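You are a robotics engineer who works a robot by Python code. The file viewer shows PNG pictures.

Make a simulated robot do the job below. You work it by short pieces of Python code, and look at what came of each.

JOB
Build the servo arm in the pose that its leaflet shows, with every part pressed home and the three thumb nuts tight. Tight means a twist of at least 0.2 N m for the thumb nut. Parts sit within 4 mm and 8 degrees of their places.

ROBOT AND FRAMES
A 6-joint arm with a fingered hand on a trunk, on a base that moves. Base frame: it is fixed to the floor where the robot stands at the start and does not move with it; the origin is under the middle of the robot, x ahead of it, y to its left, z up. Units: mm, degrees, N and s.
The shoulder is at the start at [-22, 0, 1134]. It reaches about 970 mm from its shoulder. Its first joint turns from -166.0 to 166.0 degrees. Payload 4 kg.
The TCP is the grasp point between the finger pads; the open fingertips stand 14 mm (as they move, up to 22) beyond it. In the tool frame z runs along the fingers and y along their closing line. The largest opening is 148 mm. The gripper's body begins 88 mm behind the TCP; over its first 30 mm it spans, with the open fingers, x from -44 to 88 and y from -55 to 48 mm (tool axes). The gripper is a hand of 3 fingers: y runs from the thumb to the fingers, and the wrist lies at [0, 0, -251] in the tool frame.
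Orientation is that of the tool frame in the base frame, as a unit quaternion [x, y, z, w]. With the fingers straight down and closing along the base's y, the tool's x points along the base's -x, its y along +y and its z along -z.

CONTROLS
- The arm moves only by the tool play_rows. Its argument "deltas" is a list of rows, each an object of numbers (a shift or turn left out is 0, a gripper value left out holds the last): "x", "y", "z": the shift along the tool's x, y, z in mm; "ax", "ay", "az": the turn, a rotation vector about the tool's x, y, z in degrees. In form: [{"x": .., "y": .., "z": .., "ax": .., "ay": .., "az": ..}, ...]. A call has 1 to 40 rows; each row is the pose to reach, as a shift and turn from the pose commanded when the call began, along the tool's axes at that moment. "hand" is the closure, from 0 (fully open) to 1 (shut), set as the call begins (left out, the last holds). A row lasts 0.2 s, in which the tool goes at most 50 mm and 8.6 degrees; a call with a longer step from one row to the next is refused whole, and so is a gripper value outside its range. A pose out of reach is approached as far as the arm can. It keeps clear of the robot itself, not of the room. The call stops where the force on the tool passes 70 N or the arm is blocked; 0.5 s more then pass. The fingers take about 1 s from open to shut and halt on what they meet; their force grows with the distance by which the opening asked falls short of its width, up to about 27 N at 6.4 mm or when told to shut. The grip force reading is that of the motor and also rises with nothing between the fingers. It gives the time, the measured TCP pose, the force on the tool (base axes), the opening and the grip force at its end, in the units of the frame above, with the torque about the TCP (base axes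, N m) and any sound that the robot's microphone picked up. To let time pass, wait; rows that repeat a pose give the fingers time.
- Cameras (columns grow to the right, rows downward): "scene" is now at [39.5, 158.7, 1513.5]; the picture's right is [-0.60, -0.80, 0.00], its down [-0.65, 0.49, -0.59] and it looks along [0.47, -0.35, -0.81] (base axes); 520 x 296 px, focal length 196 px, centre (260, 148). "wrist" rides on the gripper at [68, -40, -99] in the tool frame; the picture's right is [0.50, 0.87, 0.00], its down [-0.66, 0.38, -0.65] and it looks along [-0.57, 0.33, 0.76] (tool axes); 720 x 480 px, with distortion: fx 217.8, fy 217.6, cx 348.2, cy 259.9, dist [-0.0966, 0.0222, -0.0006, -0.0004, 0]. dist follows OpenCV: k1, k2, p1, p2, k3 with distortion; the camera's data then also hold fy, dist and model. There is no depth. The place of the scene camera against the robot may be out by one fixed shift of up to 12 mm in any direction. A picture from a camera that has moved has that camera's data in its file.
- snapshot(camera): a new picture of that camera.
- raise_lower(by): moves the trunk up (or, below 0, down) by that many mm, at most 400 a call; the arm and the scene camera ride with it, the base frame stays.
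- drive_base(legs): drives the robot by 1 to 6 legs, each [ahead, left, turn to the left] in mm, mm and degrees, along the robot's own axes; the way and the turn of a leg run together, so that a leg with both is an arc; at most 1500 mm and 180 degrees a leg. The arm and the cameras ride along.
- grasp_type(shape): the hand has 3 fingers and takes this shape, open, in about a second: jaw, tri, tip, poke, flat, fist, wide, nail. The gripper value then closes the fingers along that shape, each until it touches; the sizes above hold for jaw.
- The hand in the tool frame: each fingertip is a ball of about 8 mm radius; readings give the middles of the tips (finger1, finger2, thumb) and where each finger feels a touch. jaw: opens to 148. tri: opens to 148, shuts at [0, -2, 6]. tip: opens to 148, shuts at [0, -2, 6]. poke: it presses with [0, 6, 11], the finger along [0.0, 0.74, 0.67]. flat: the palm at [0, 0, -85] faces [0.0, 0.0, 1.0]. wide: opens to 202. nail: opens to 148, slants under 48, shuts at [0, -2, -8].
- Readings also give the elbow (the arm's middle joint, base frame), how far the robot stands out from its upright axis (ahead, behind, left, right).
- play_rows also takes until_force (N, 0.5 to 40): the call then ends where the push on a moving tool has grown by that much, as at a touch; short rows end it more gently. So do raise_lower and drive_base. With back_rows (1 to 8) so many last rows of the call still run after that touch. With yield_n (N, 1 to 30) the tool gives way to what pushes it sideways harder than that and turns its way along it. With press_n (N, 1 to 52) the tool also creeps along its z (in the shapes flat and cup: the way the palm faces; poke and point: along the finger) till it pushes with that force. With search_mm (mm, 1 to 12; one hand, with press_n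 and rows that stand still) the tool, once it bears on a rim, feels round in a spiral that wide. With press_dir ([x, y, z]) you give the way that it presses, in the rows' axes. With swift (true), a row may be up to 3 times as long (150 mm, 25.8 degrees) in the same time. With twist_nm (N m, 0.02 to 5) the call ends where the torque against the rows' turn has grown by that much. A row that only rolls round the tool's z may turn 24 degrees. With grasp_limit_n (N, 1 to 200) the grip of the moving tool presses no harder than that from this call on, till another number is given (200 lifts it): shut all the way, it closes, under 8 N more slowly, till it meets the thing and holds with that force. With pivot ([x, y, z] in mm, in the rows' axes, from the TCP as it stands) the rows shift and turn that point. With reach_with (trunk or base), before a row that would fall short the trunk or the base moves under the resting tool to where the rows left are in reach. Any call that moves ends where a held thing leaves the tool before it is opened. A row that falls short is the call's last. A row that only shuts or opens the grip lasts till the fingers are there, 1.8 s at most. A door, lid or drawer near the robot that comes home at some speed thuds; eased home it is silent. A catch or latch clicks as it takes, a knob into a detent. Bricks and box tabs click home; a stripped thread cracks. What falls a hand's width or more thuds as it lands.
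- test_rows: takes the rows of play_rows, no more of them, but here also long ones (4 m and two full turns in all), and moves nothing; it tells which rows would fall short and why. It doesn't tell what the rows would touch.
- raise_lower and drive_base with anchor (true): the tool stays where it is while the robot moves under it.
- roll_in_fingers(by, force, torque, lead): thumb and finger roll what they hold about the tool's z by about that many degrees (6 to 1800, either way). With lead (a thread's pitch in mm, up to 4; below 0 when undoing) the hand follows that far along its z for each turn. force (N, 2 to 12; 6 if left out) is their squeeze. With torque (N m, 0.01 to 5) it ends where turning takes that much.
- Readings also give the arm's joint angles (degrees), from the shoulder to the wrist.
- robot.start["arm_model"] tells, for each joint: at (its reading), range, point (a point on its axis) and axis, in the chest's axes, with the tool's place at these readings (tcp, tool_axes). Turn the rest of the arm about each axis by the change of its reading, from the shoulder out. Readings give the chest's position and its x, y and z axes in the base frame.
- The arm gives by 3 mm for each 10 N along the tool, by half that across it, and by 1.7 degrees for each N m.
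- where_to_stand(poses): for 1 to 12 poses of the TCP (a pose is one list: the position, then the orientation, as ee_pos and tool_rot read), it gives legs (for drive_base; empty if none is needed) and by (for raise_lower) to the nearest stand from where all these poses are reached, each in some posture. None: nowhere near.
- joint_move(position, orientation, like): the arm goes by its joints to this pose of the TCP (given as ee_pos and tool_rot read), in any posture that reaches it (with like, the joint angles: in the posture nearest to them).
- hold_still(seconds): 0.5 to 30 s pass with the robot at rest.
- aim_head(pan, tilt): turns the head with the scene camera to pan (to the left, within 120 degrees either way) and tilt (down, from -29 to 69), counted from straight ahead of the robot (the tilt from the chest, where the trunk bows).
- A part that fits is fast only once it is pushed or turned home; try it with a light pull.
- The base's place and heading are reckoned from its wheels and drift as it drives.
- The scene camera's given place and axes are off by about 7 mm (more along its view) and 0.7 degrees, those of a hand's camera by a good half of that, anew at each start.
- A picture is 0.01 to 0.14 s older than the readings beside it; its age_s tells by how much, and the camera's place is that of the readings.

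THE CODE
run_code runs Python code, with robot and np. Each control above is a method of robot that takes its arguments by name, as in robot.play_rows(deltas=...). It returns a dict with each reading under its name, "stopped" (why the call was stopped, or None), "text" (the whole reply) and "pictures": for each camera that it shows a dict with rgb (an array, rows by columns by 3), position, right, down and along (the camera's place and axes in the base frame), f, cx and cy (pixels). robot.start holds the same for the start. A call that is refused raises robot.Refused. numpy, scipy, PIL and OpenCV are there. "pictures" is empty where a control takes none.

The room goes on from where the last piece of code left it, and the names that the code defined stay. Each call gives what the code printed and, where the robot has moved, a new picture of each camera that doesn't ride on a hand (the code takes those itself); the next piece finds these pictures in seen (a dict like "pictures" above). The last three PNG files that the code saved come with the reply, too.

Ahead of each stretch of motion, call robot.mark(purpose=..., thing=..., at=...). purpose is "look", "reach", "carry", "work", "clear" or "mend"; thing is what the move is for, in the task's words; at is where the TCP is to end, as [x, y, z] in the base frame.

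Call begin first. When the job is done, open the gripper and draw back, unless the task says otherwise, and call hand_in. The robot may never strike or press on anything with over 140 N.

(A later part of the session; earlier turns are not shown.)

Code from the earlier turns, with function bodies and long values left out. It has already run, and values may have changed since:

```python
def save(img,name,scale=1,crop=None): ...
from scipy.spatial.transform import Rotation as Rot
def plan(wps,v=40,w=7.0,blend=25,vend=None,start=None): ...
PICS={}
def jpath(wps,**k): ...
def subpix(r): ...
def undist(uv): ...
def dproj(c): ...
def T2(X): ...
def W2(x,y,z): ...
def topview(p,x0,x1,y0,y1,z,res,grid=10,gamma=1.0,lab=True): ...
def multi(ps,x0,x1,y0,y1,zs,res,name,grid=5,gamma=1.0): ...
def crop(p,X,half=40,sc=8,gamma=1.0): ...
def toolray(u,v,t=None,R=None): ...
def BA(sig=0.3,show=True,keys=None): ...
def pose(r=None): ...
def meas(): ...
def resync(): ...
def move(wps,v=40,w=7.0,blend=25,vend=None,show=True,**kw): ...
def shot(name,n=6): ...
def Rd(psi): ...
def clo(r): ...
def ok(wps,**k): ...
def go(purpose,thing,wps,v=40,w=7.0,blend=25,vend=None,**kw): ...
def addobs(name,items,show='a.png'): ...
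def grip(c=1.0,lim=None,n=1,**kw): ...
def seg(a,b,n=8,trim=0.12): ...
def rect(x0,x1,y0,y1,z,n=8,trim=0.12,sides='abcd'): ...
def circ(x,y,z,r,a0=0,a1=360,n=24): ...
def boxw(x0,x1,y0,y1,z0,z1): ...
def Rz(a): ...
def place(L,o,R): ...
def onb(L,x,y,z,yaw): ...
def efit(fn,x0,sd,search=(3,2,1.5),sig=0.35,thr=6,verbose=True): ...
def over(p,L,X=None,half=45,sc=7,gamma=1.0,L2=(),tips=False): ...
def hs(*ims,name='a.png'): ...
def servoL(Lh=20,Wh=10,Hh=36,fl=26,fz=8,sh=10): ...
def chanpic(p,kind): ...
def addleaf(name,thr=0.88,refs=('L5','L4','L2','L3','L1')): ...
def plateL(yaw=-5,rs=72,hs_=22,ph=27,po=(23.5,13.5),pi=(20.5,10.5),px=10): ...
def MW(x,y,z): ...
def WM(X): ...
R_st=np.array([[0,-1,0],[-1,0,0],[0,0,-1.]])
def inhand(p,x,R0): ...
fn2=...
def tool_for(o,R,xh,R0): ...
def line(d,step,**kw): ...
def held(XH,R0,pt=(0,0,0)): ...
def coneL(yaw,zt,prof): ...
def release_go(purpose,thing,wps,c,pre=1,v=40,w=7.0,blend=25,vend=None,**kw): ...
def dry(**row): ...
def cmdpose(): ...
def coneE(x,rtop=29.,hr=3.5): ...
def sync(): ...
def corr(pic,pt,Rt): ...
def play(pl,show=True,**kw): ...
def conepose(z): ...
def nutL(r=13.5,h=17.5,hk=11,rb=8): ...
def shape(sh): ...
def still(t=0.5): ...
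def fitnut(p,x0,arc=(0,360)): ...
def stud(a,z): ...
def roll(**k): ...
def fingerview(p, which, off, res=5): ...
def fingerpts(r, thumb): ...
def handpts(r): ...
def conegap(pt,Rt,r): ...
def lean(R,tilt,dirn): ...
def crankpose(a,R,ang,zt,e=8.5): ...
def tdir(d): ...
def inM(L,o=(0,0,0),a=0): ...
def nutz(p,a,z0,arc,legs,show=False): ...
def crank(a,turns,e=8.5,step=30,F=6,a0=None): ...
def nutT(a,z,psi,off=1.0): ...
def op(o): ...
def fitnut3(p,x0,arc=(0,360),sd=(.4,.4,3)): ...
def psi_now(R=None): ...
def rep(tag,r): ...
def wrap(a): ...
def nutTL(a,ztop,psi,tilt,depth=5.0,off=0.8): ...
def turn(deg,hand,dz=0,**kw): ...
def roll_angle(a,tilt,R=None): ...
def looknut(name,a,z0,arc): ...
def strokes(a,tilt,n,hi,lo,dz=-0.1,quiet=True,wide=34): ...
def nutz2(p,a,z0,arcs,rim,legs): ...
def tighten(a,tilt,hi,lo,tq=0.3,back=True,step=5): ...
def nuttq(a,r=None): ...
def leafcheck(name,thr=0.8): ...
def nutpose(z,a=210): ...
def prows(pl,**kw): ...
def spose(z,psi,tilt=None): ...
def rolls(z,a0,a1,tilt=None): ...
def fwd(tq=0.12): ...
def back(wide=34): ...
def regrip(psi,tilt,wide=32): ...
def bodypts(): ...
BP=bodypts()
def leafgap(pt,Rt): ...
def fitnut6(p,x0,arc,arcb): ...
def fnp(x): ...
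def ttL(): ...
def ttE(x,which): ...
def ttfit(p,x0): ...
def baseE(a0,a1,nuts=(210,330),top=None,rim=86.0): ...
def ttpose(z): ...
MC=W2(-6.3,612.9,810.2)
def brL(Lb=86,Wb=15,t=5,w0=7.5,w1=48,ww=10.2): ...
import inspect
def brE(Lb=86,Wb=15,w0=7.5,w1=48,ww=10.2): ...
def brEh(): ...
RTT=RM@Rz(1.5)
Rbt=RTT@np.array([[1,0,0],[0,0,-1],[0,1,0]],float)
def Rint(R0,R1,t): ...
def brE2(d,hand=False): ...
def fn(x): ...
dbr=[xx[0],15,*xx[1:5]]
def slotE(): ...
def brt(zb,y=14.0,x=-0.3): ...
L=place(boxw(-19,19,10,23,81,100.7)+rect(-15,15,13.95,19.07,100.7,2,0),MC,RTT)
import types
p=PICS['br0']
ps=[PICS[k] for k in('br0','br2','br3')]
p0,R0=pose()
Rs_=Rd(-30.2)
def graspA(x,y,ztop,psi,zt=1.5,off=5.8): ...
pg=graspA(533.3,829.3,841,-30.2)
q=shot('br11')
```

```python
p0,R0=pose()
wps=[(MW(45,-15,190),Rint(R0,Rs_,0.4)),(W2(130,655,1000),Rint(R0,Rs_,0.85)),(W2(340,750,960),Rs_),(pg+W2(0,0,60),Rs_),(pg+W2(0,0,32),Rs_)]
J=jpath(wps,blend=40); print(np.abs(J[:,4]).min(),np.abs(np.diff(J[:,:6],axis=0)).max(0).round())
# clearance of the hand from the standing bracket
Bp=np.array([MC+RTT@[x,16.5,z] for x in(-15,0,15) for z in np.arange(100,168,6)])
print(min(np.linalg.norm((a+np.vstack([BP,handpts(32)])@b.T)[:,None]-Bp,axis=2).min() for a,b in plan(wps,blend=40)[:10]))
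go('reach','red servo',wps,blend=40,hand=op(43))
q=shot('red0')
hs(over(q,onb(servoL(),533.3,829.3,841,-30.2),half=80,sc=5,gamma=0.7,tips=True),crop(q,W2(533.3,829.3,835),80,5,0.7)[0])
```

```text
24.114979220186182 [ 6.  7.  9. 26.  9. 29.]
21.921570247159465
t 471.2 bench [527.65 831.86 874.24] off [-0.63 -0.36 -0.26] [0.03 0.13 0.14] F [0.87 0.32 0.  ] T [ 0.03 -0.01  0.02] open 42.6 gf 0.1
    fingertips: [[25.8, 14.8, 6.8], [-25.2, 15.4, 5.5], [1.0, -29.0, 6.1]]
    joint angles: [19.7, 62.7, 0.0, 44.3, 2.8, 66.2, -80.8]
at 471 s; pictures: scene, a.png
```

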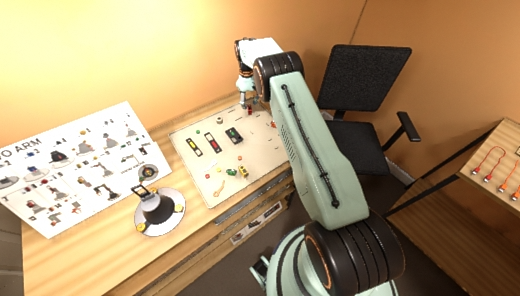

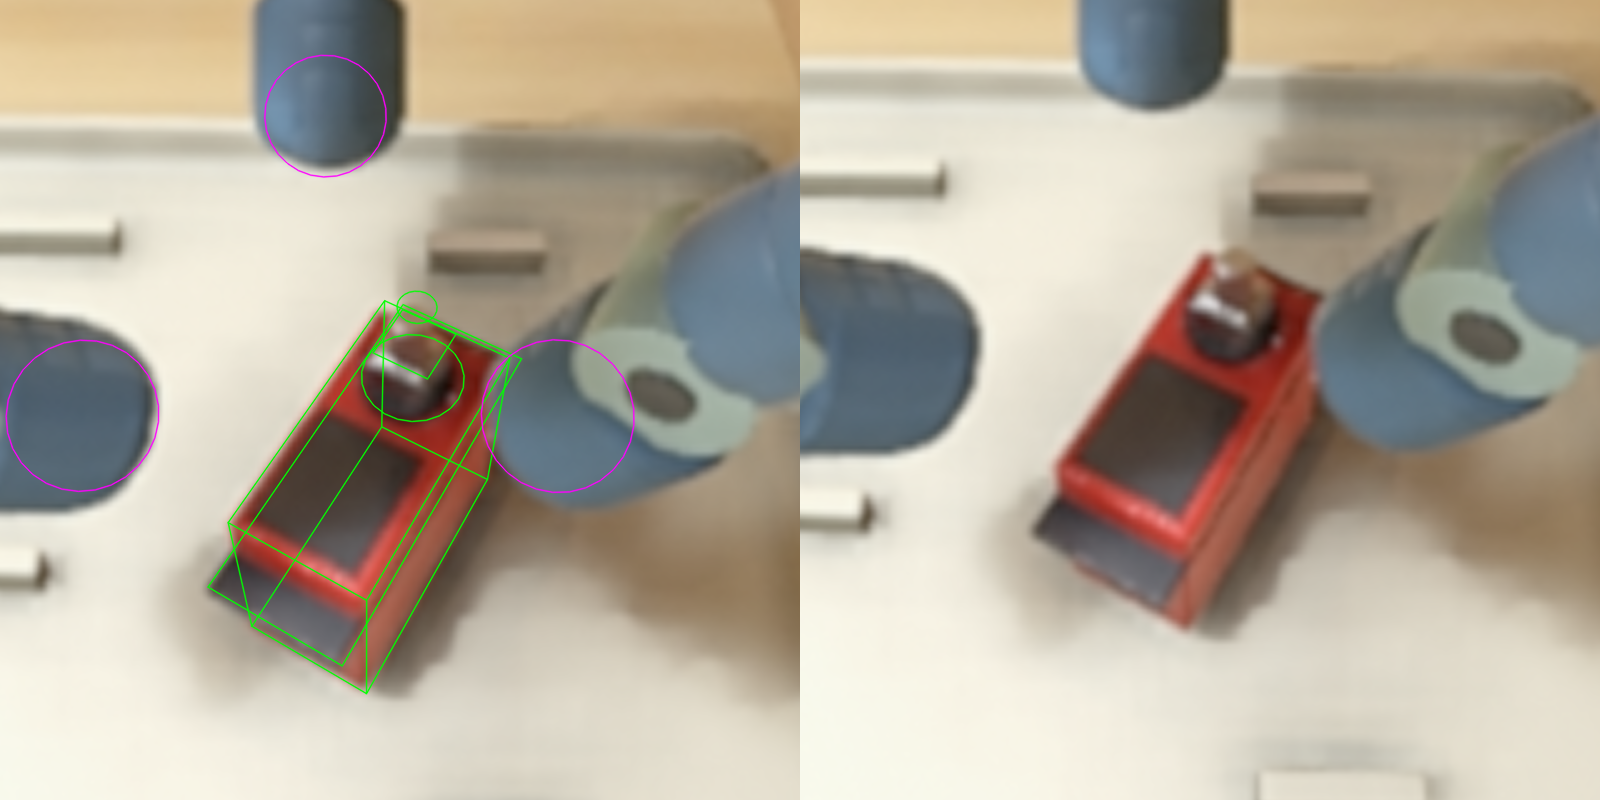

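```python
def labE(w=7.7,y0=-18.4,y1=0.1,z=0.3,sides='abcd'): return rect(-w,w,y0,y1,z,sides=sides)
def fnr(x):
    out=[]
    for k in('red0','br0','br3'):
        L=labE(x[4],x[5],x[5]+x[6])
        if k=='red0': L+=[seg((10,-20,-x[7]),(10,15,-x[7]),10),seg((0,-20,-x[7]),(10,-20,-x[7]),4),seg((-10,-18,-1),(-10,15,-1),10),seg((10,-20,-x[7]),(10,-20,-12),6)][:3]
        else: L+=[seg((-10,-20,-x[7]),(-10,15,-x[7]),10),seg((10,-18,-1),(10,5,-1),8)]
        out.append((chanpic(PICS[k],'r'),onb(L,*x[:4])))
    return out
xr=efit(fnr,[533.3,829.3,840.7,-30.2,7.7,-18.4,18.5,36],[2,2,2,2,.4,.5,.5,1.5],search=(2.5,1.5,1),thr=10)
hs(*[over(PICS[k],L,half=50,sc=6,gamma=0.7) for k,(pp,L) in zip(('red0','br0','br3'),fnr(xr))])
xr0=efit(lambda x:fnr(np.r_[x,xr[4:]])[:1],xr[:4],[2,2,2,2],search=(1.5,1),thr=10)
```

```text
fit [532.79 828.78 841.43 -30.13   7.77 -18.09  18.51  33.41] +- [0.1  0.15 0.08 0.19 0.03 0.19 0.08 0.22] n 152 / 156 rms px 0.21
fit [532.89 828.89 841.44 -30.21] +- [0.06 0.22 0.44 0.31] n 54 / 56 rms px 0.18
at 471 s; pictures: a.png
```

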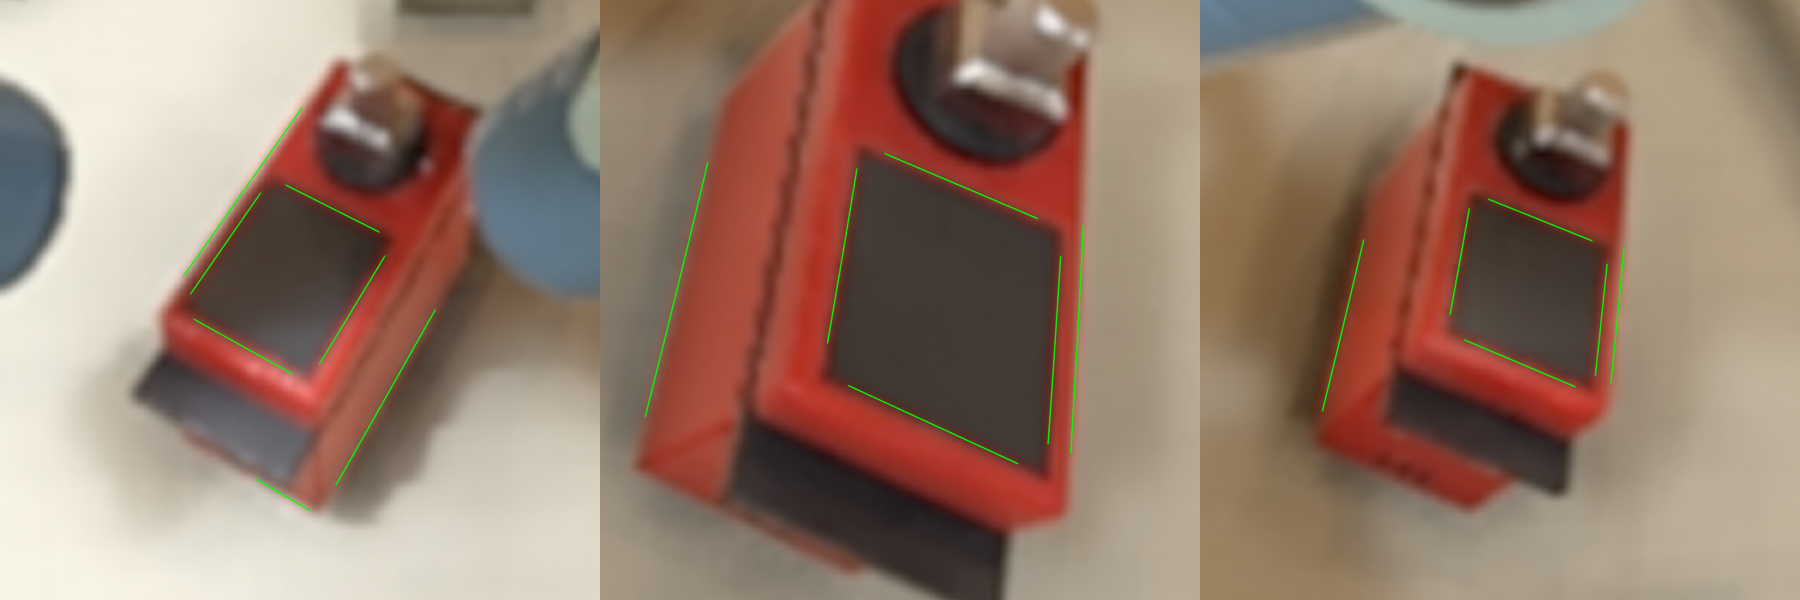

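```python
pt=graspA(xr0[0],xr0[1],841.2,xr0[3],1.5);Rt=Rd(xr0[3])
pc,Rc=corr(q,pt,Rt)
go('reach','red servo',[(pc,Rc)],v=14)
q1=shot('red1')
def svE(full=True):
    L=labE(*xr[4:6],xr[5]+xr[6]) if full else labE(*xr[4:6],xr[5]+xr[6],sides='ac')+[seg((xr[4],-18,.3),(xr[4],-9,.3)),seg((-xr[4],-8,.3),(-xr[4],0,.3),4)]
    return L+[seg((10,-20,-xr[7]),(10,-2,-xr[7]),8),seg((-2,-20,-xr[7]),(10,-20,-xr[7]),6)]
x0=np.r_[q1['R'].T@(W2(*xr0[:3])-q1['tcp']),0,0,0]; print(x0)
X1=efit(lambda x:[(chanpic(q1,'r'),place(svE(),*inhand(q1,x,R_st)))],x0,[2,2,2,3,3,3],search=(2.5,1.5,1),thr=10)
r=grip(1.0,lim=18,n=1)
q2=shot('red2')
X2=efit(lambda x:[(chanpic(q2,'r'),place(svE(),*inhand(q2,x,R_st)))],X1,[2,2,2,5,5,4],search=(5,4,2.5,1.5,1),thr=10)
hs(over(q1,place(svE(),*inhand(q1,X1,R_st)),half=70,sc=6,gamma=0.7,tips=True),over(q2,place(svE(),*inhand(q2,X2,R_st)),half=70,sc=6,gamma=0.7))
```

```text
t 472.4 bench [528.93 831.94 842.77] off [ 0.22 -0.3  -0.36] [0.1  0.26 0.21] F [0.06 0.31 0.1 ] T [0.01 0.02 0.02] open 42.6 gf 0.1
    fingertips: [[25.8, 14.8, 6.8], [-25.2, 15.4, 5.5], [1.0, -29.0, 6.1]]
    joint angles: [19.7, 65.7, 0.0, 43.4, 2.8, 64.1, -80.8]
[ 0.37 -5.11  1.01  0.    0.    0.  ]
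fit [ 0.81 -5.63  1.88  0.28  0.58 -0.23] +- [0.18 0.14 0.36 0.2  0.23 0.47] n 46 / 46 rms px 0.14
t 473.9 bench [528.92 831.8  842.34] off [ 0.2  -0.44 -0.79] [0.1  0.25 0.21] F [0.21 0.73 0.3 ] T [ 0.01 -0.01  0.03] open 25.1 gf 17.5
    mean force: [0.12, -0.28, 0.11]
    fingertips: [[7.1, 9.4, 0.8], [-7.2, 10.6, 0.9], [0.1, -19.6, 6.4]]
    touch: [[6.9, 5.1, 3.6], [-5.9, 4.8, 4.4], [0.6, -15.7, 5.2]]
    joint angles: [19.7, 65.7, 0.0, 43.5, 2.8, 64.0, -80.8]
fit [ 1.4  -5.8  -1.31 -6.28 -1.01 -0.71] +- [0.21 0.16 0.4  0.19 0.23 0.52] n 40 / 46 rms px 0.18
at 474 s; pictures: scene, a.png
```

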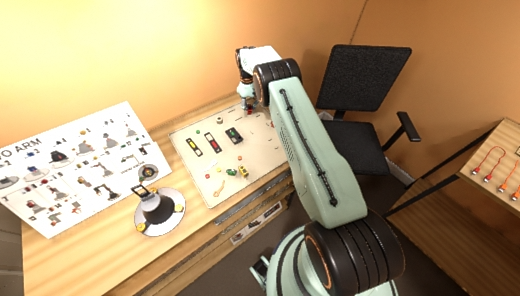

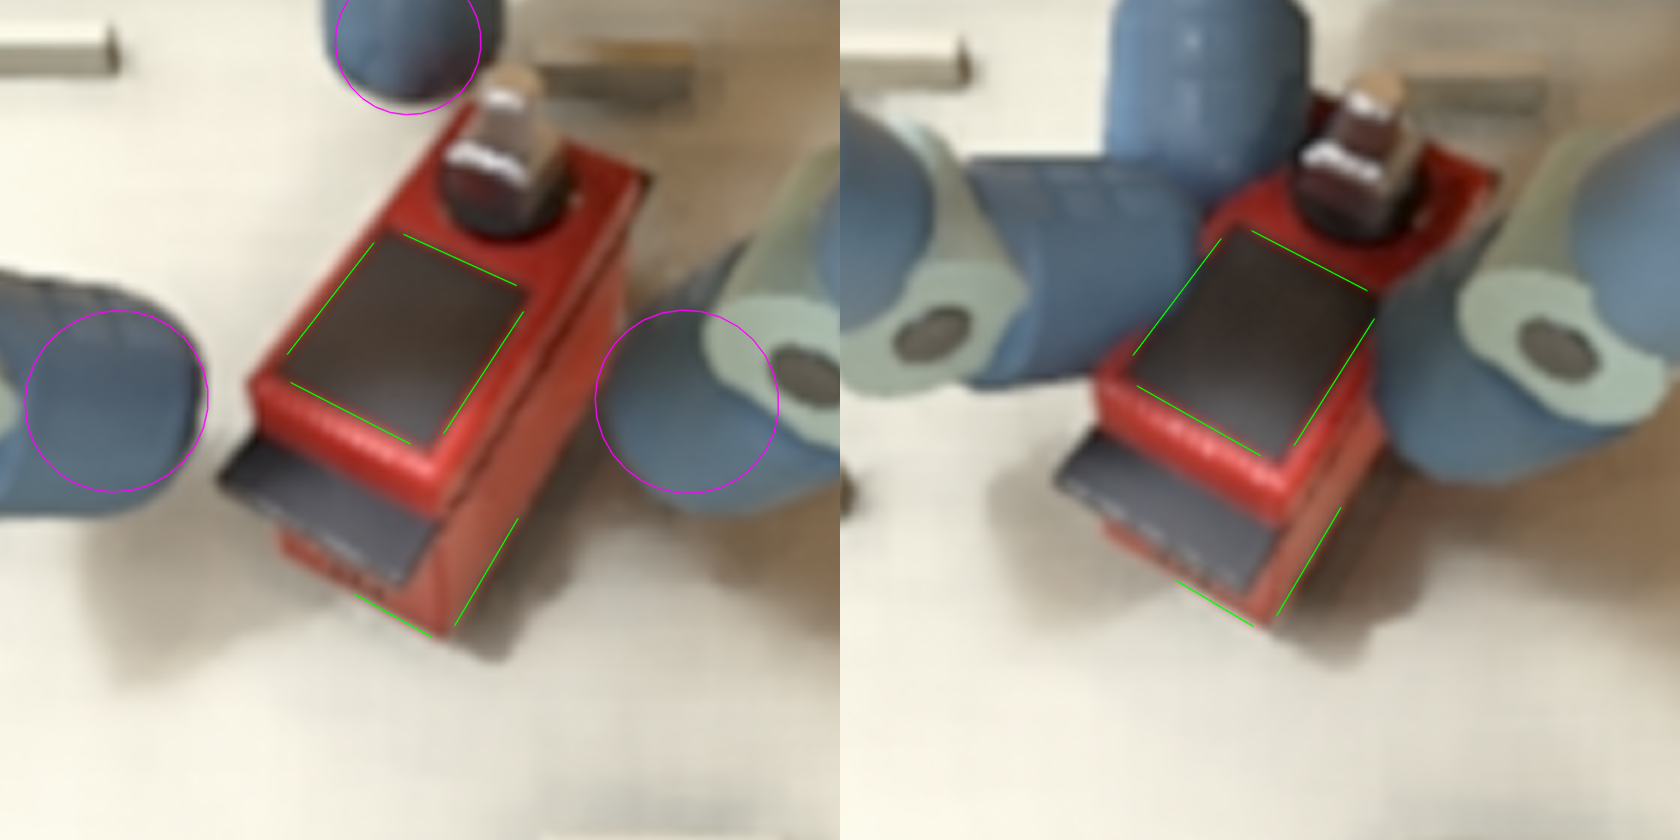

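```python
ZW=139.2
def svt(gap,x=-0.2,z=ZW): return MC+RTT@np.array([x,4-gap,z])   # top-face centre; gap = way left to go
XHs=X2.copy()
ph,Rh=tool_for(svt(45,6,ZW+2),Rbt,XHs,R_st)
p0,R0=pose()
wps=[(p0+W2(0,0,55),R0),(W2(340,740,960),Rint(R0,Rd(0),0.4)),(W2(150,625,990),Rint(Rd(0),Rh,0.15)),(ph+W2(35,0,20),Rint(Rd(0),Rh,0.7)),(ph,Rh)]
J=jpath(wps,blend=40); print(np.abs(J[:,4]).min(),np.abs(np.diff(J[:,:6],axis=0)).max(0).round(),J[-1].round())
SV=np.array([[x,y,z] for x in(-10,10) for y in(-26,0,26) for z in(0,-18,-37)],float)
def heldpts(a,b,XH,R0,P): o,R=inhand({'tcp':a,'R':b},XH,R0); return o+P@R.T
Mp=np.vstack([Bp]+[place([circ(0,0,z,r_,n=24)],MC,RTT)[0] for z,r_ in((81,30),(60,35),(40,42),(23,80),(0,86))]+place(boxw(-19,19,10,23,81,100.7),MC,RTT))
print(min(np.linalg.norm(np.vstack([a+np.vstack([BP,handpts(20)])@b.T,heldpts(a,b,XHs,R_st,SV)])[:,None]-Mp,axis=2).min() for a,b in plan(wps,blend=40)[-12:]))
go('carry','red servo',wps,blend=40)
q=shot('red3'); save(q['rgb'][::-1,::-1].copy(),'b.png',2)
X3=efit(lambda x:[(chanpic(q,'r'),place(svE(),*inhand(q,x,R_st)))],X2,[2,2,2,5,5,4],search=(4,2.5,1.5,1),thr=10)
LB=place(brL(dbr[0],15,5,dbr[2],dbr[3],10.3),brt(81.3),Rbt)+L
Xc=svt(0)
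hs(over(q,place(svE(),*inhand(q,X3,R_st))+LB,Xc,half=100,sc=4.5,gamma=0.6),crop(q,Xc,100,4.5,0.6)[0])
```

```text
22.401912093196554 [ 6.  6. 10. 26. 10. 30.] [ -64.   55.  121. -105.   95.   88.    0.]
13.516694342438468
t 479.5 bench [ -8.93 572.96 952.82] off [ 0.45 -1.02 -0.03] [-0.01 -0.07  0.07] F [-0.48 -0.16 -1.2 ] T [-0.03  0.02  0.01] open 23.9 gf 17.2
    fingertips: [[8.2, 8.2, 1.1], [-6.4, 8.1, 1.1], [-0.1, -21.6, 6.4]]
    touch: [[7.0, 2.6, 3.0], [-5.8, 3.5, 2.9], [0.2, -16.9, 4.8]]
    joint angles: [-64.1, 54.5, 0.0, 121.2, -105.1, 94.8, 87.8]
fit [ 1.87 -6.84 -1.8  -5.27 -0.15 -0.16] +- [0.22 0.24 0.43 0.33 0.22 0.55] n 34 / 46 rms px 0.16
at 480 s; pictures: scene, b.png, a.png
```

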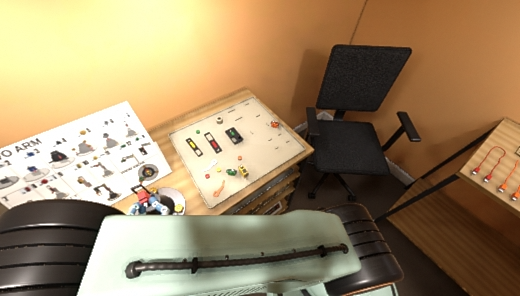

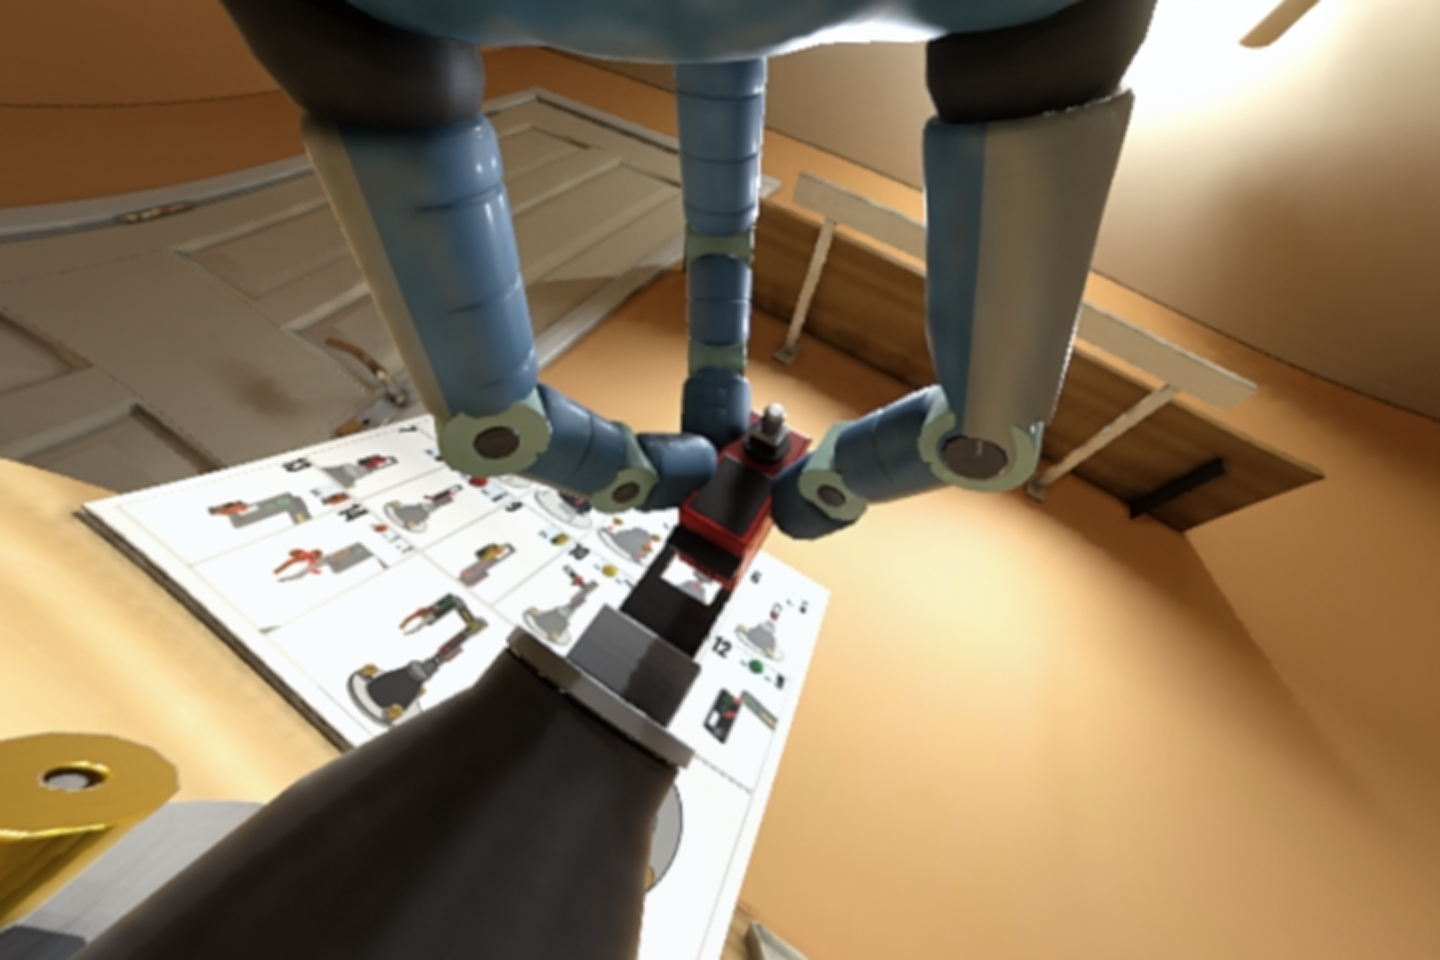

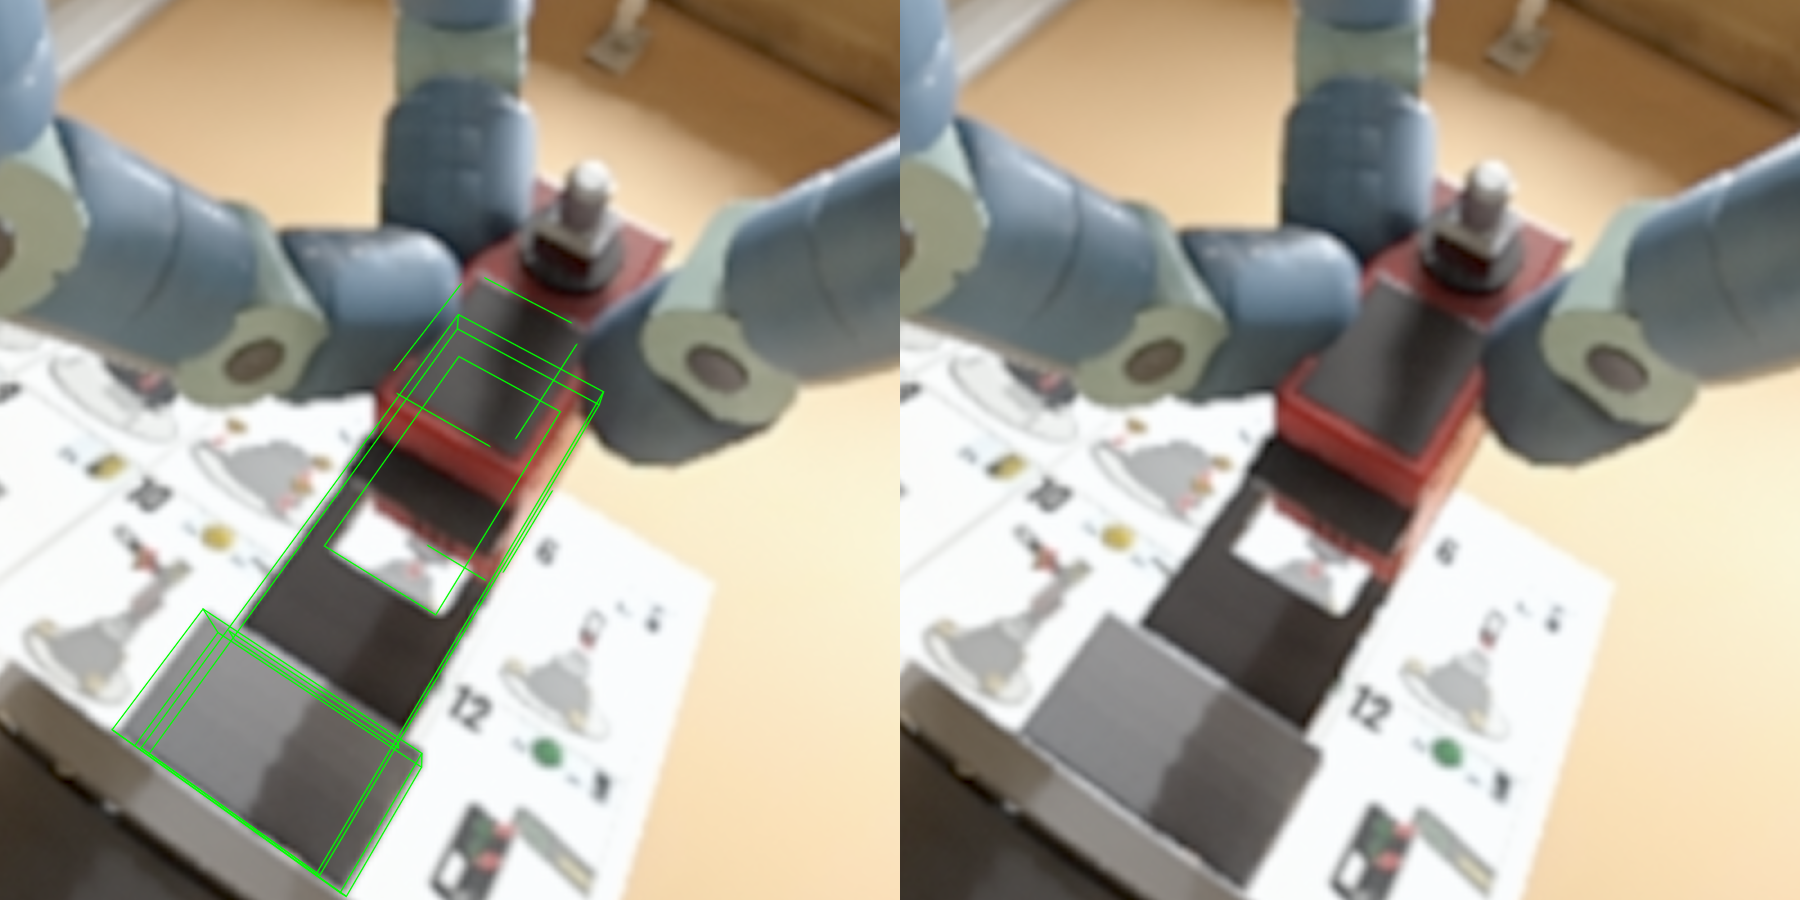

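```python
def lowE(): 
    Lb,Wb,w0,w1,ww,t=dbr
    return [seg((-15,-64,0),(-15,-42,0),8,0),seg((15,-64,-5),(15,-48,-5),8,0),seg((-9,-w1,0),(9,-w1,0),8,0),seg((-ww,-w1+1,-5),(-ww,-w1+9,-5),4,0),seg((ww,-w1+1,0),(ww,-w1+8,0),4,0)]
xw=efit(lambda x:[(q,place(lowE(),brt(81.3)+RTT@x,Rbt))],[0,0,0],[2,0.3,2],search=(3,2,1.5,1))
Wc=brt(81.3)+RTT@xw+Rbt@[0,-(dbr[2]+dbr[3])/2,0]; print('window centre',RTT.T@(Wc-MC))
def svE2(): return labE(*xr[4:6],xr[5]+xr[6],sides='abd')+[seg((-5,xr[5]+xr[6],.3),(5,xr[5]+xr[6],.3))]+[seg((10,-20,-xr[7]),(10,-6,-xr[7]),8),seg((-8,-20,-xr[7]),(9,-20,-xr[7]),8)]
o_,R_=inhand(q,X3,R_st)
for d in (0,-37): print(RTT.T@(o_+R_@[0,0,d]-MC))
print(Rot.from_matrix(RTT.T@R_@Rbt.T@RTT).as_rotvec(degrees=True))
hs(over(q,place(svE2(),o_,R_)+place(lowE(),brt(81.3)+RTT@xw,Rbt),svt(10,0,125),half=60,sc=7,gamma=0.6),crop(q,svt(10,0,125),60,7,0.6)[0])
pt,Rt=tool_for(svt(0),Rbt,X3,R_st)
Mp2=np.vstack([place([circ(0,0,z,r_,n=48)],MC,RTT)[0] for z,r_ in((81,30),(74,30),(60,35),(50,39),(40,42),(30,46),(0,86))]+[inM([circ(72*np.cos(np.radians(a)),72*np.sin(np.radians(a)),23,15)])[0] for a in(90,210,330)])
for g in(30,15,0): print(g,np.linalg.norm((pt-g*RTT[:,1]+BP@Rt.T)[:,None]-Mp2,axis=2).min(),np.linalg.norm((pt-g*RTT[:,1]+handpts(20)@Rt.T)[:,None]-Mp2,axis=2).min())
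```

```text
fit [ 0.69  0.14 -0.15] +- [0.1  0.28 0.11] n 27 / 32 rms px 0.23
window centre [  0.39  14.14 139.01]
[  7.42 -42.15 141.05]
[  8.01  -5.16 140.47]
[-0.89  0.54 -0.92]
30 16.369058061472035 19.558850609729433
15 11.866864707530741 15.254842633742566
0 8.255895112456821 11.23594854688103
at 480 s; pictures: a.png
```

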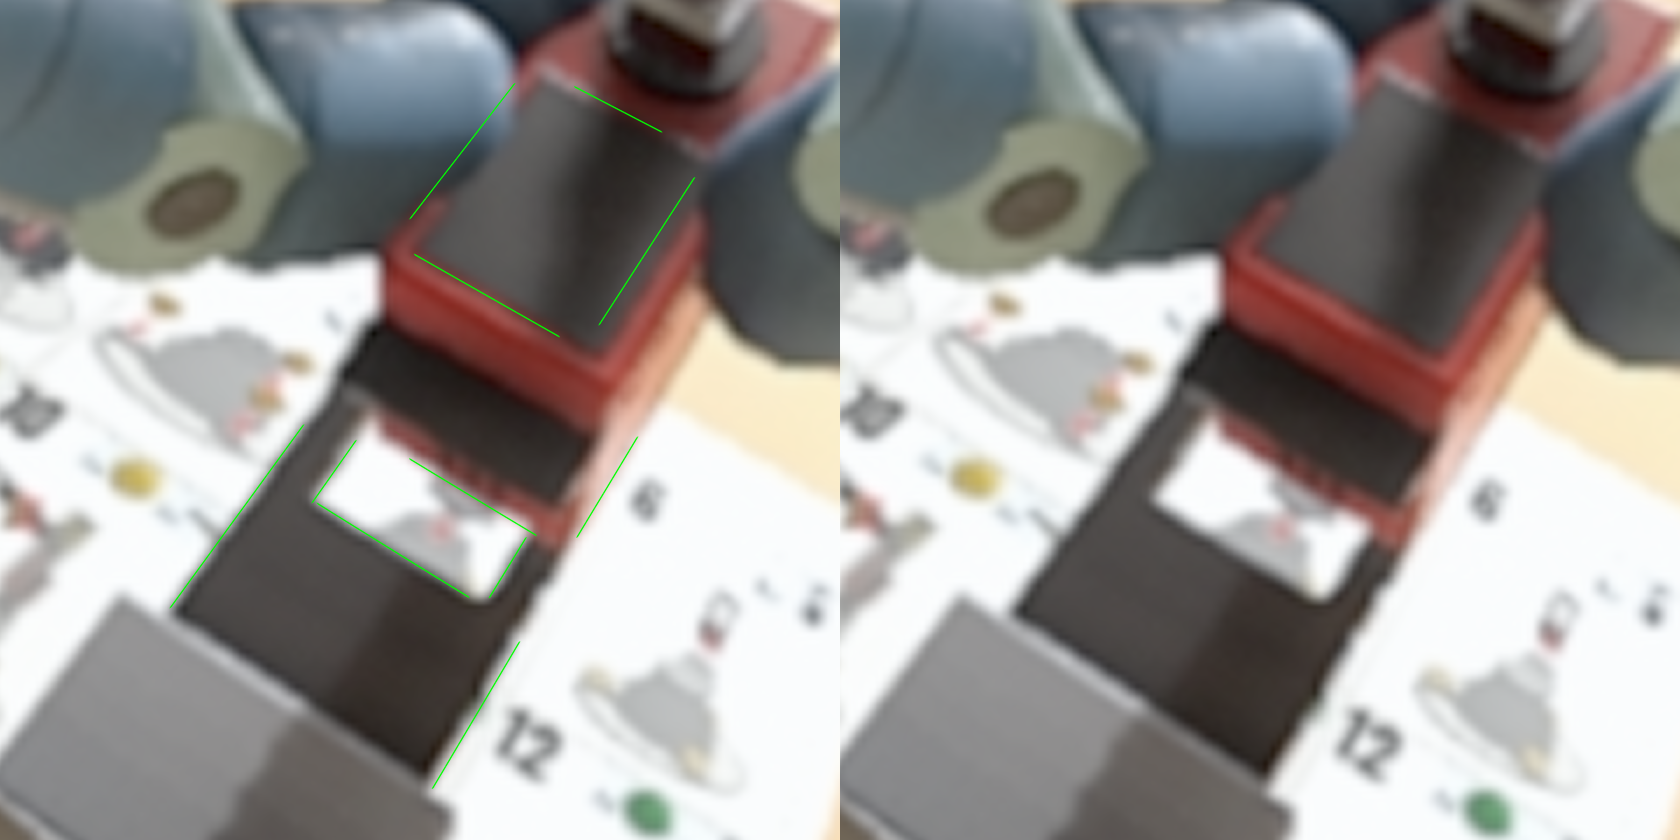

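```python
def svE2():
    w,y0,y1=xr[4],xr[5],xr[5]+xr[6]
    return [seg((-w,y0,.3),(w,y0,.3)),seg((w,y0,.3),(w,-4,.3)),seg((-w,y0+.5,.3),(-w,y0+3.5,.3),3,0),seg((-5,y1,.3),(5,y1,.3)),seg((10,-20,-xr[7]),(10,-6,-xr[7]),8),seg((-8,-20,-xr[7]),(9,-20,-xr[7]),8),seg((-10,-20,-1.5),(-10,-20,-5.5),3,0)]
X3=efit(lambda x:[(chanpic(q,'r'),place(svE2(),*inhand(q,x,R_st)))],X3,[2,2,2,5,5,4],search=(3,2.5,1.5,1),thr=8)
pt,Rt=tool_for(svt(31,0.3,139.1),Rbt,X3,R_st); pc,Rc=corr(q,pt,Rt)
go('carry','red servo',[(pc-5*RTT[:,1],Rc),(pc,Rc)],v=12,blend=4)
q=shot('red4')
X4=efit(lambda x:[(chanpic(q,'r'),place(svE2(),*inhand(q,x,R_st)))],X3,[2,2,2,5,5,4],search=(3,2.5,1.5,1),thr=8)
xw=efit(lambda x:[(q,place(lowE()[:3],brt(81.3)+RTT@x,Rbt))],xw,[2,0.3,2],search=(3,2,1.5,1))
Wc=brt(81.3)+RTT@xw+Rbt@[0,-(dbr[2]+dbr[3])/2,0]; print('window centre',RTT.T@(Wc-MC))
o_,R_=inhand(q,X4,R_st)
for d in (0,-37): print(RTT.T@(o_+R_@[0,0,d]-MC))
print(Rot.from_matrix(RTT.T@R_@Rbt.T@RTT).as_rotvec(degrees=True))
hs(over(q,place(svE2(),o_,R_)+place(lowE(),brt(81.3)+RTT@xw,Rbt),svt(10,0,125),half=60,sc=7,gamma=0.6),crop(q,svt(10,0,125),60,7,0.6)[0])
```

```text
fit [ 1.75 -6.73 -1.51 -5.04 -0.1   0.23] +- [0.21 0.25 0.41 0.31 0.21 0.58] n 35 / 46 rms px 0.11
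t 480.6 bench [-15.25 587.63 951.42] off [-0.09 -1.61  0.71] [ 0.13  0.12 -0.16] F [-0.41  0.85 -0.9 ] T [-0.01 -0.    0.01] open 23.3 gf 17.9
    fingertips: [[7.8, 8.1, 1.5], [-6.4, 8.1, 1.1], [-0.1, -21.6, 6.4]]
    touch: [[6.8, 3.0, 3.4], [-6.1, 3.7, 3.0], [-0.6, -17.1, 6.2]]
    joint angles: [-62.4, 55.6, 0.0, 119.2, -107.8, 95.5, 86.3]
fit [ 1.69 -6.59 -1.34 -5.24 -0.87 -0.01] +- [0.21 0.25 0.4  0.31 0.21 0.59] n 35 / 46 rms px 0.1
fit [1.02 0.32 0.27] +- [0.12 0.29 0.12] n 20 / 24 rms px 0.24
window centre [  0.72  14.32 139.43]
[  0.21 -27.14 139.88]
[  0.24   9.86 140.49]
[ 0.93 -0.03 -0.05]
at 481 s; pictures: scene, a.png
```

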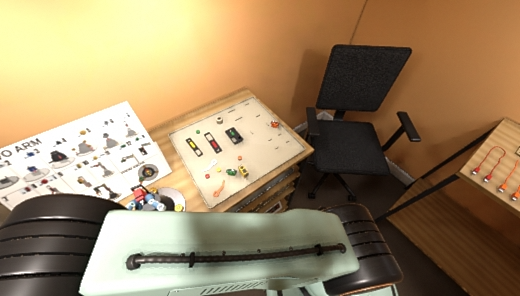

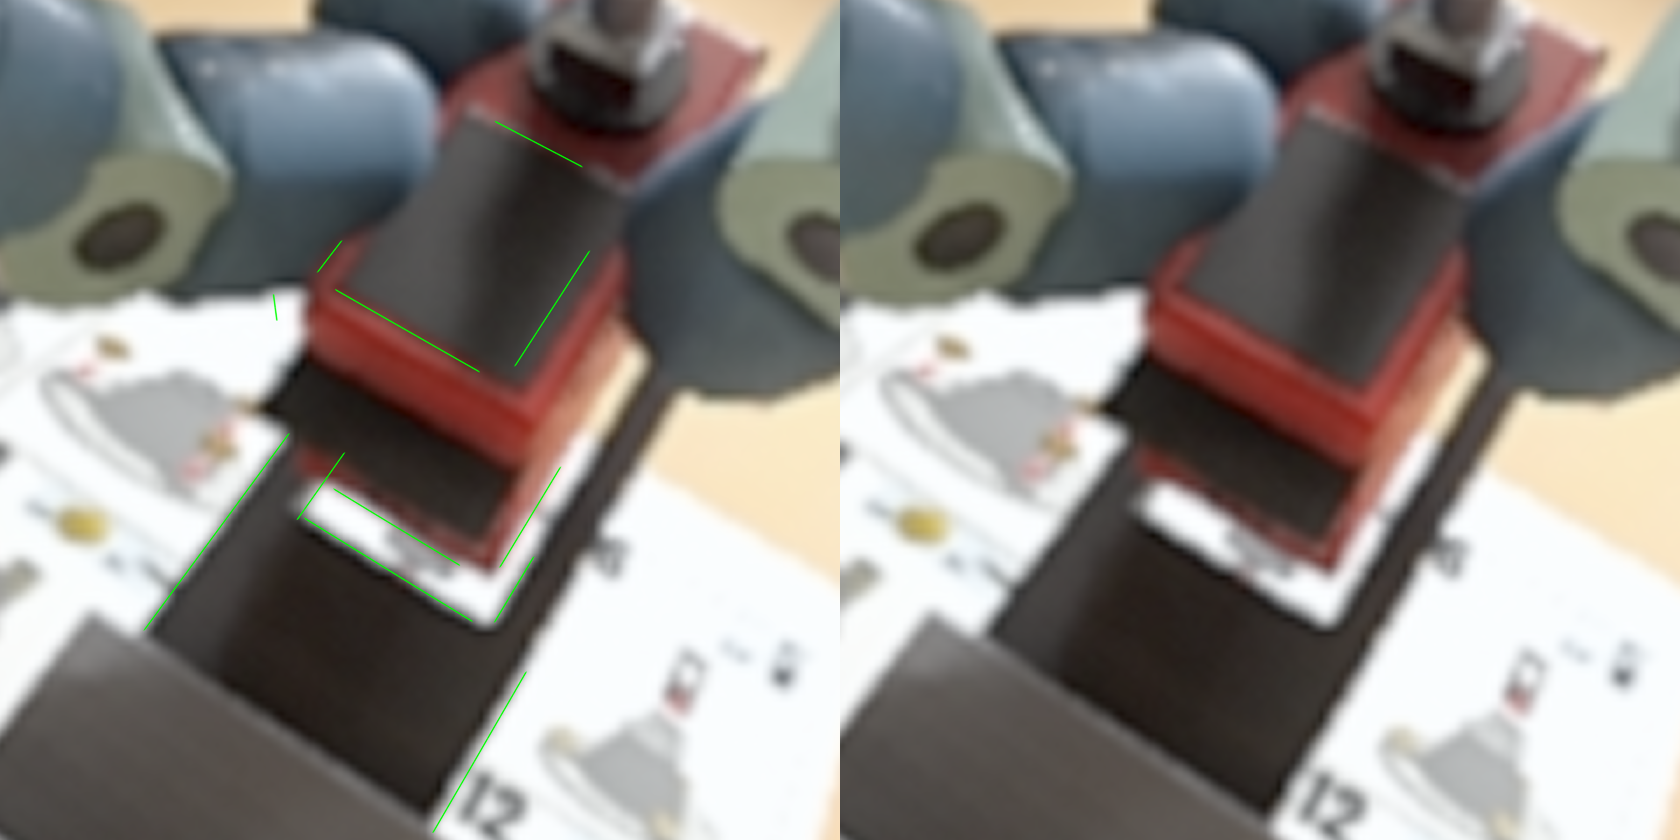

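```python
X4=efit(lambda x:[(chanpic(q,'r'),place(svE2(),*inhand(q,x,R_st)))],[1.7,-8.3,-1.4,-8,-0.5,0],[2,2,2,5,5,4],search=(3,2.5,1.5,1),thr=8)
o_,R_=inhand(q,X4,R_st)
for d in (0,-37): print(RTT.T@(o_+R_@[0,0,d]-MC))
print(Rot.from_matrix(RTT.T@R_@Rbt.T@RTT).as_rotvec(degrees=True))
hs(over(q,place(svE2(),o_,R_)+place(lowE(),brt(81.3)+RTT@xw,Rbt),svt(10,0,125),half=60,sc=7,gamma=0.6),over(q,place(servoL(),o_,R_),svt(10,0,135),half=70,sc=6,gamma=0.6))
```

```text
fit [ 1.56 -7.78 -0.99 -7.95 -0.88 -1.36] +- [0.21 0.16 0.41 0.18 0.21 0.53] n 43 / 46 rms px 0.15
[  1.42 -26.9  140.01]
[ -0.3   10.05 140.56]
[ 0.88 -1.38  2.66]
at 481 s; pictures: a.png
```

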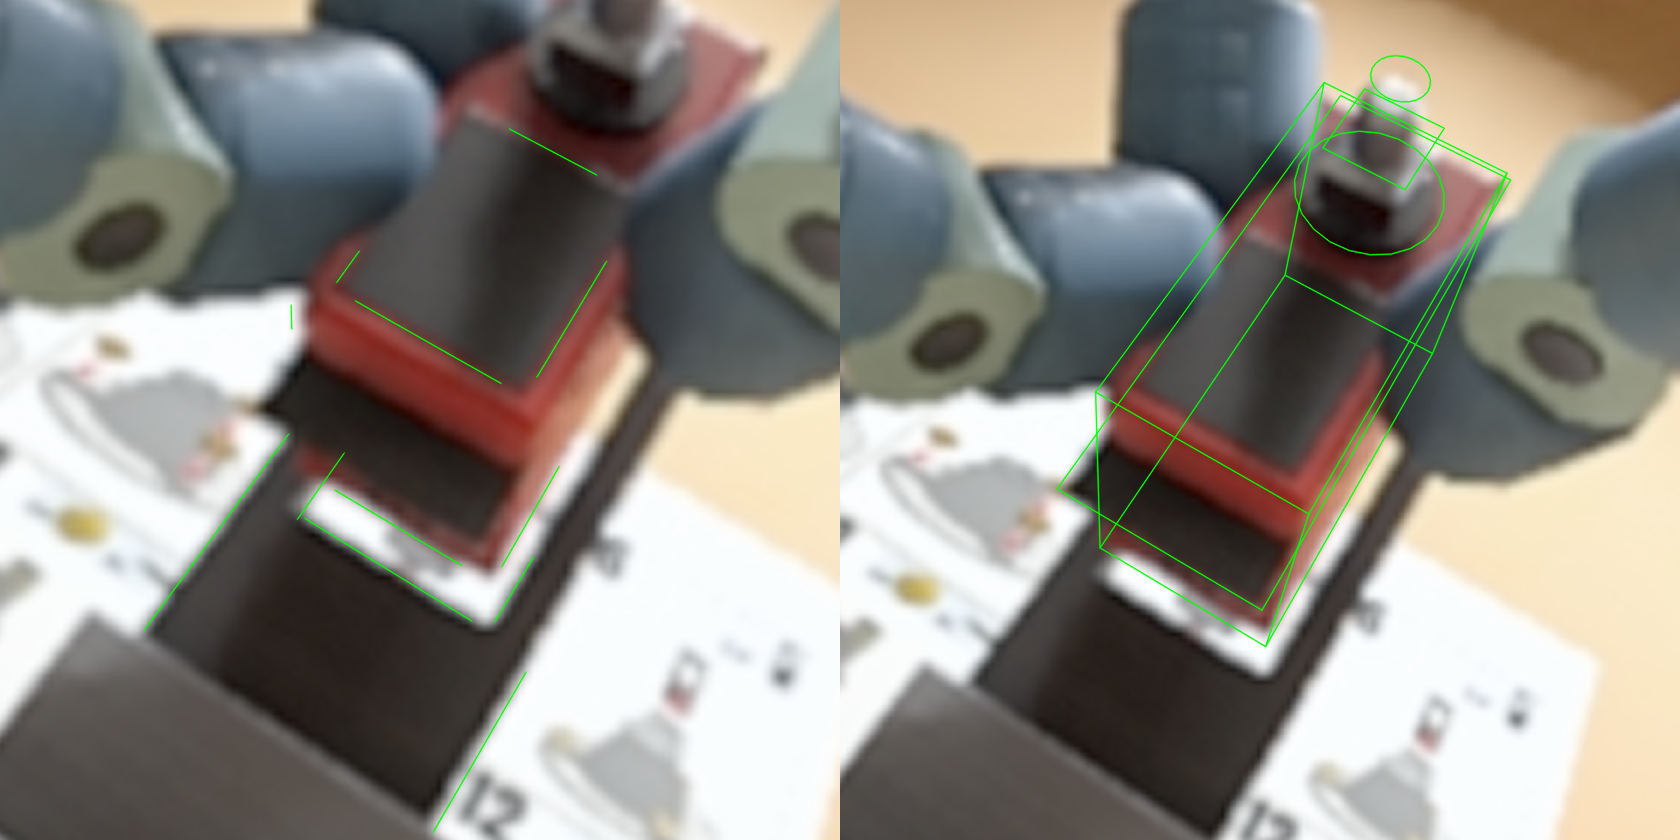

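```python
Xu=X4.copy(); Xu[5]=-1.0
pt,Rt=tool_for(svt(29.5,0.6,139.35),Rbt,Xu,R_st); pc,Rc=corr(q,pt,Rt); p0,R0=pose()
FW=RTT[:,1]
robot.mark(purpose='carry',thing='red servo',at=[float(x) for x in pc+29*FW])
pl=[((p0+pc)/2,Rint(R0,Rc,0.5)),(pc,Rc)]+[(pc+FW*d,Rc) for d in [1.5,3,4.5,6,8,10.5,13,15.5,18,20.5,22.5,24,25.2,26.4,27.6,28.8,30,31]]
r=play(pl,until_force=4)
q=shot('red5')
X5=efit(lambda x:[(chanpic(q,'r'),place(svE2()[:4],*inhand(q,x,R_st)))],X4,[2,2,2,2,2,2],search=(3,2.5,1.5,1),thr=8)
o_,R_=inhand(q,X5,R_st); print(RTT.T@(o_-MC))
hs(over(q,place(servoL(),o_,R_)+LB,svt(0,0,130),half=90,sc=5,gamma=0.6),crop(q,svt(0,0,130),90,5,0.6)[0])
```

```text
t 485.1 bench [-12.85 617.86 950.24] off [ 0.45 -1.13 -0.06] [-0.35 -0.01  0.05] F [-0.09 -1.63  0.4 ] T [-0.04  0.01 -0.01] open 23.8 gf 18.2
    fingertips: [[7.6, 9.6, 1.0], [-5.3, 9.0, 0.9], [-0.1, -21.6, 6.4]]
    touch: [[4.7, 4.8, 4.9], [-4.4, 4.8, 5.1], [0.7, -16.9, 6.1]]
    joint angles: [-59.1, 55.0, 0.0, 115.7, -108.8, 92.7, 83.4]
    heard: snap
    stopped in row 20: the force on the tool changed by as much as was asked; the commanded pose now lies on the row's line, as far along as the tool got
fit [ 0.52 -6.57 -0.14 -7.89 -0.72 -1.02] +- [0.37 0.26 0.59 1.55 0.86 0.78] n 27 / 27 rms px 0.11
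[ -0.06   3.8  139.88]
at 485 s; pictures: scene, a.png
```

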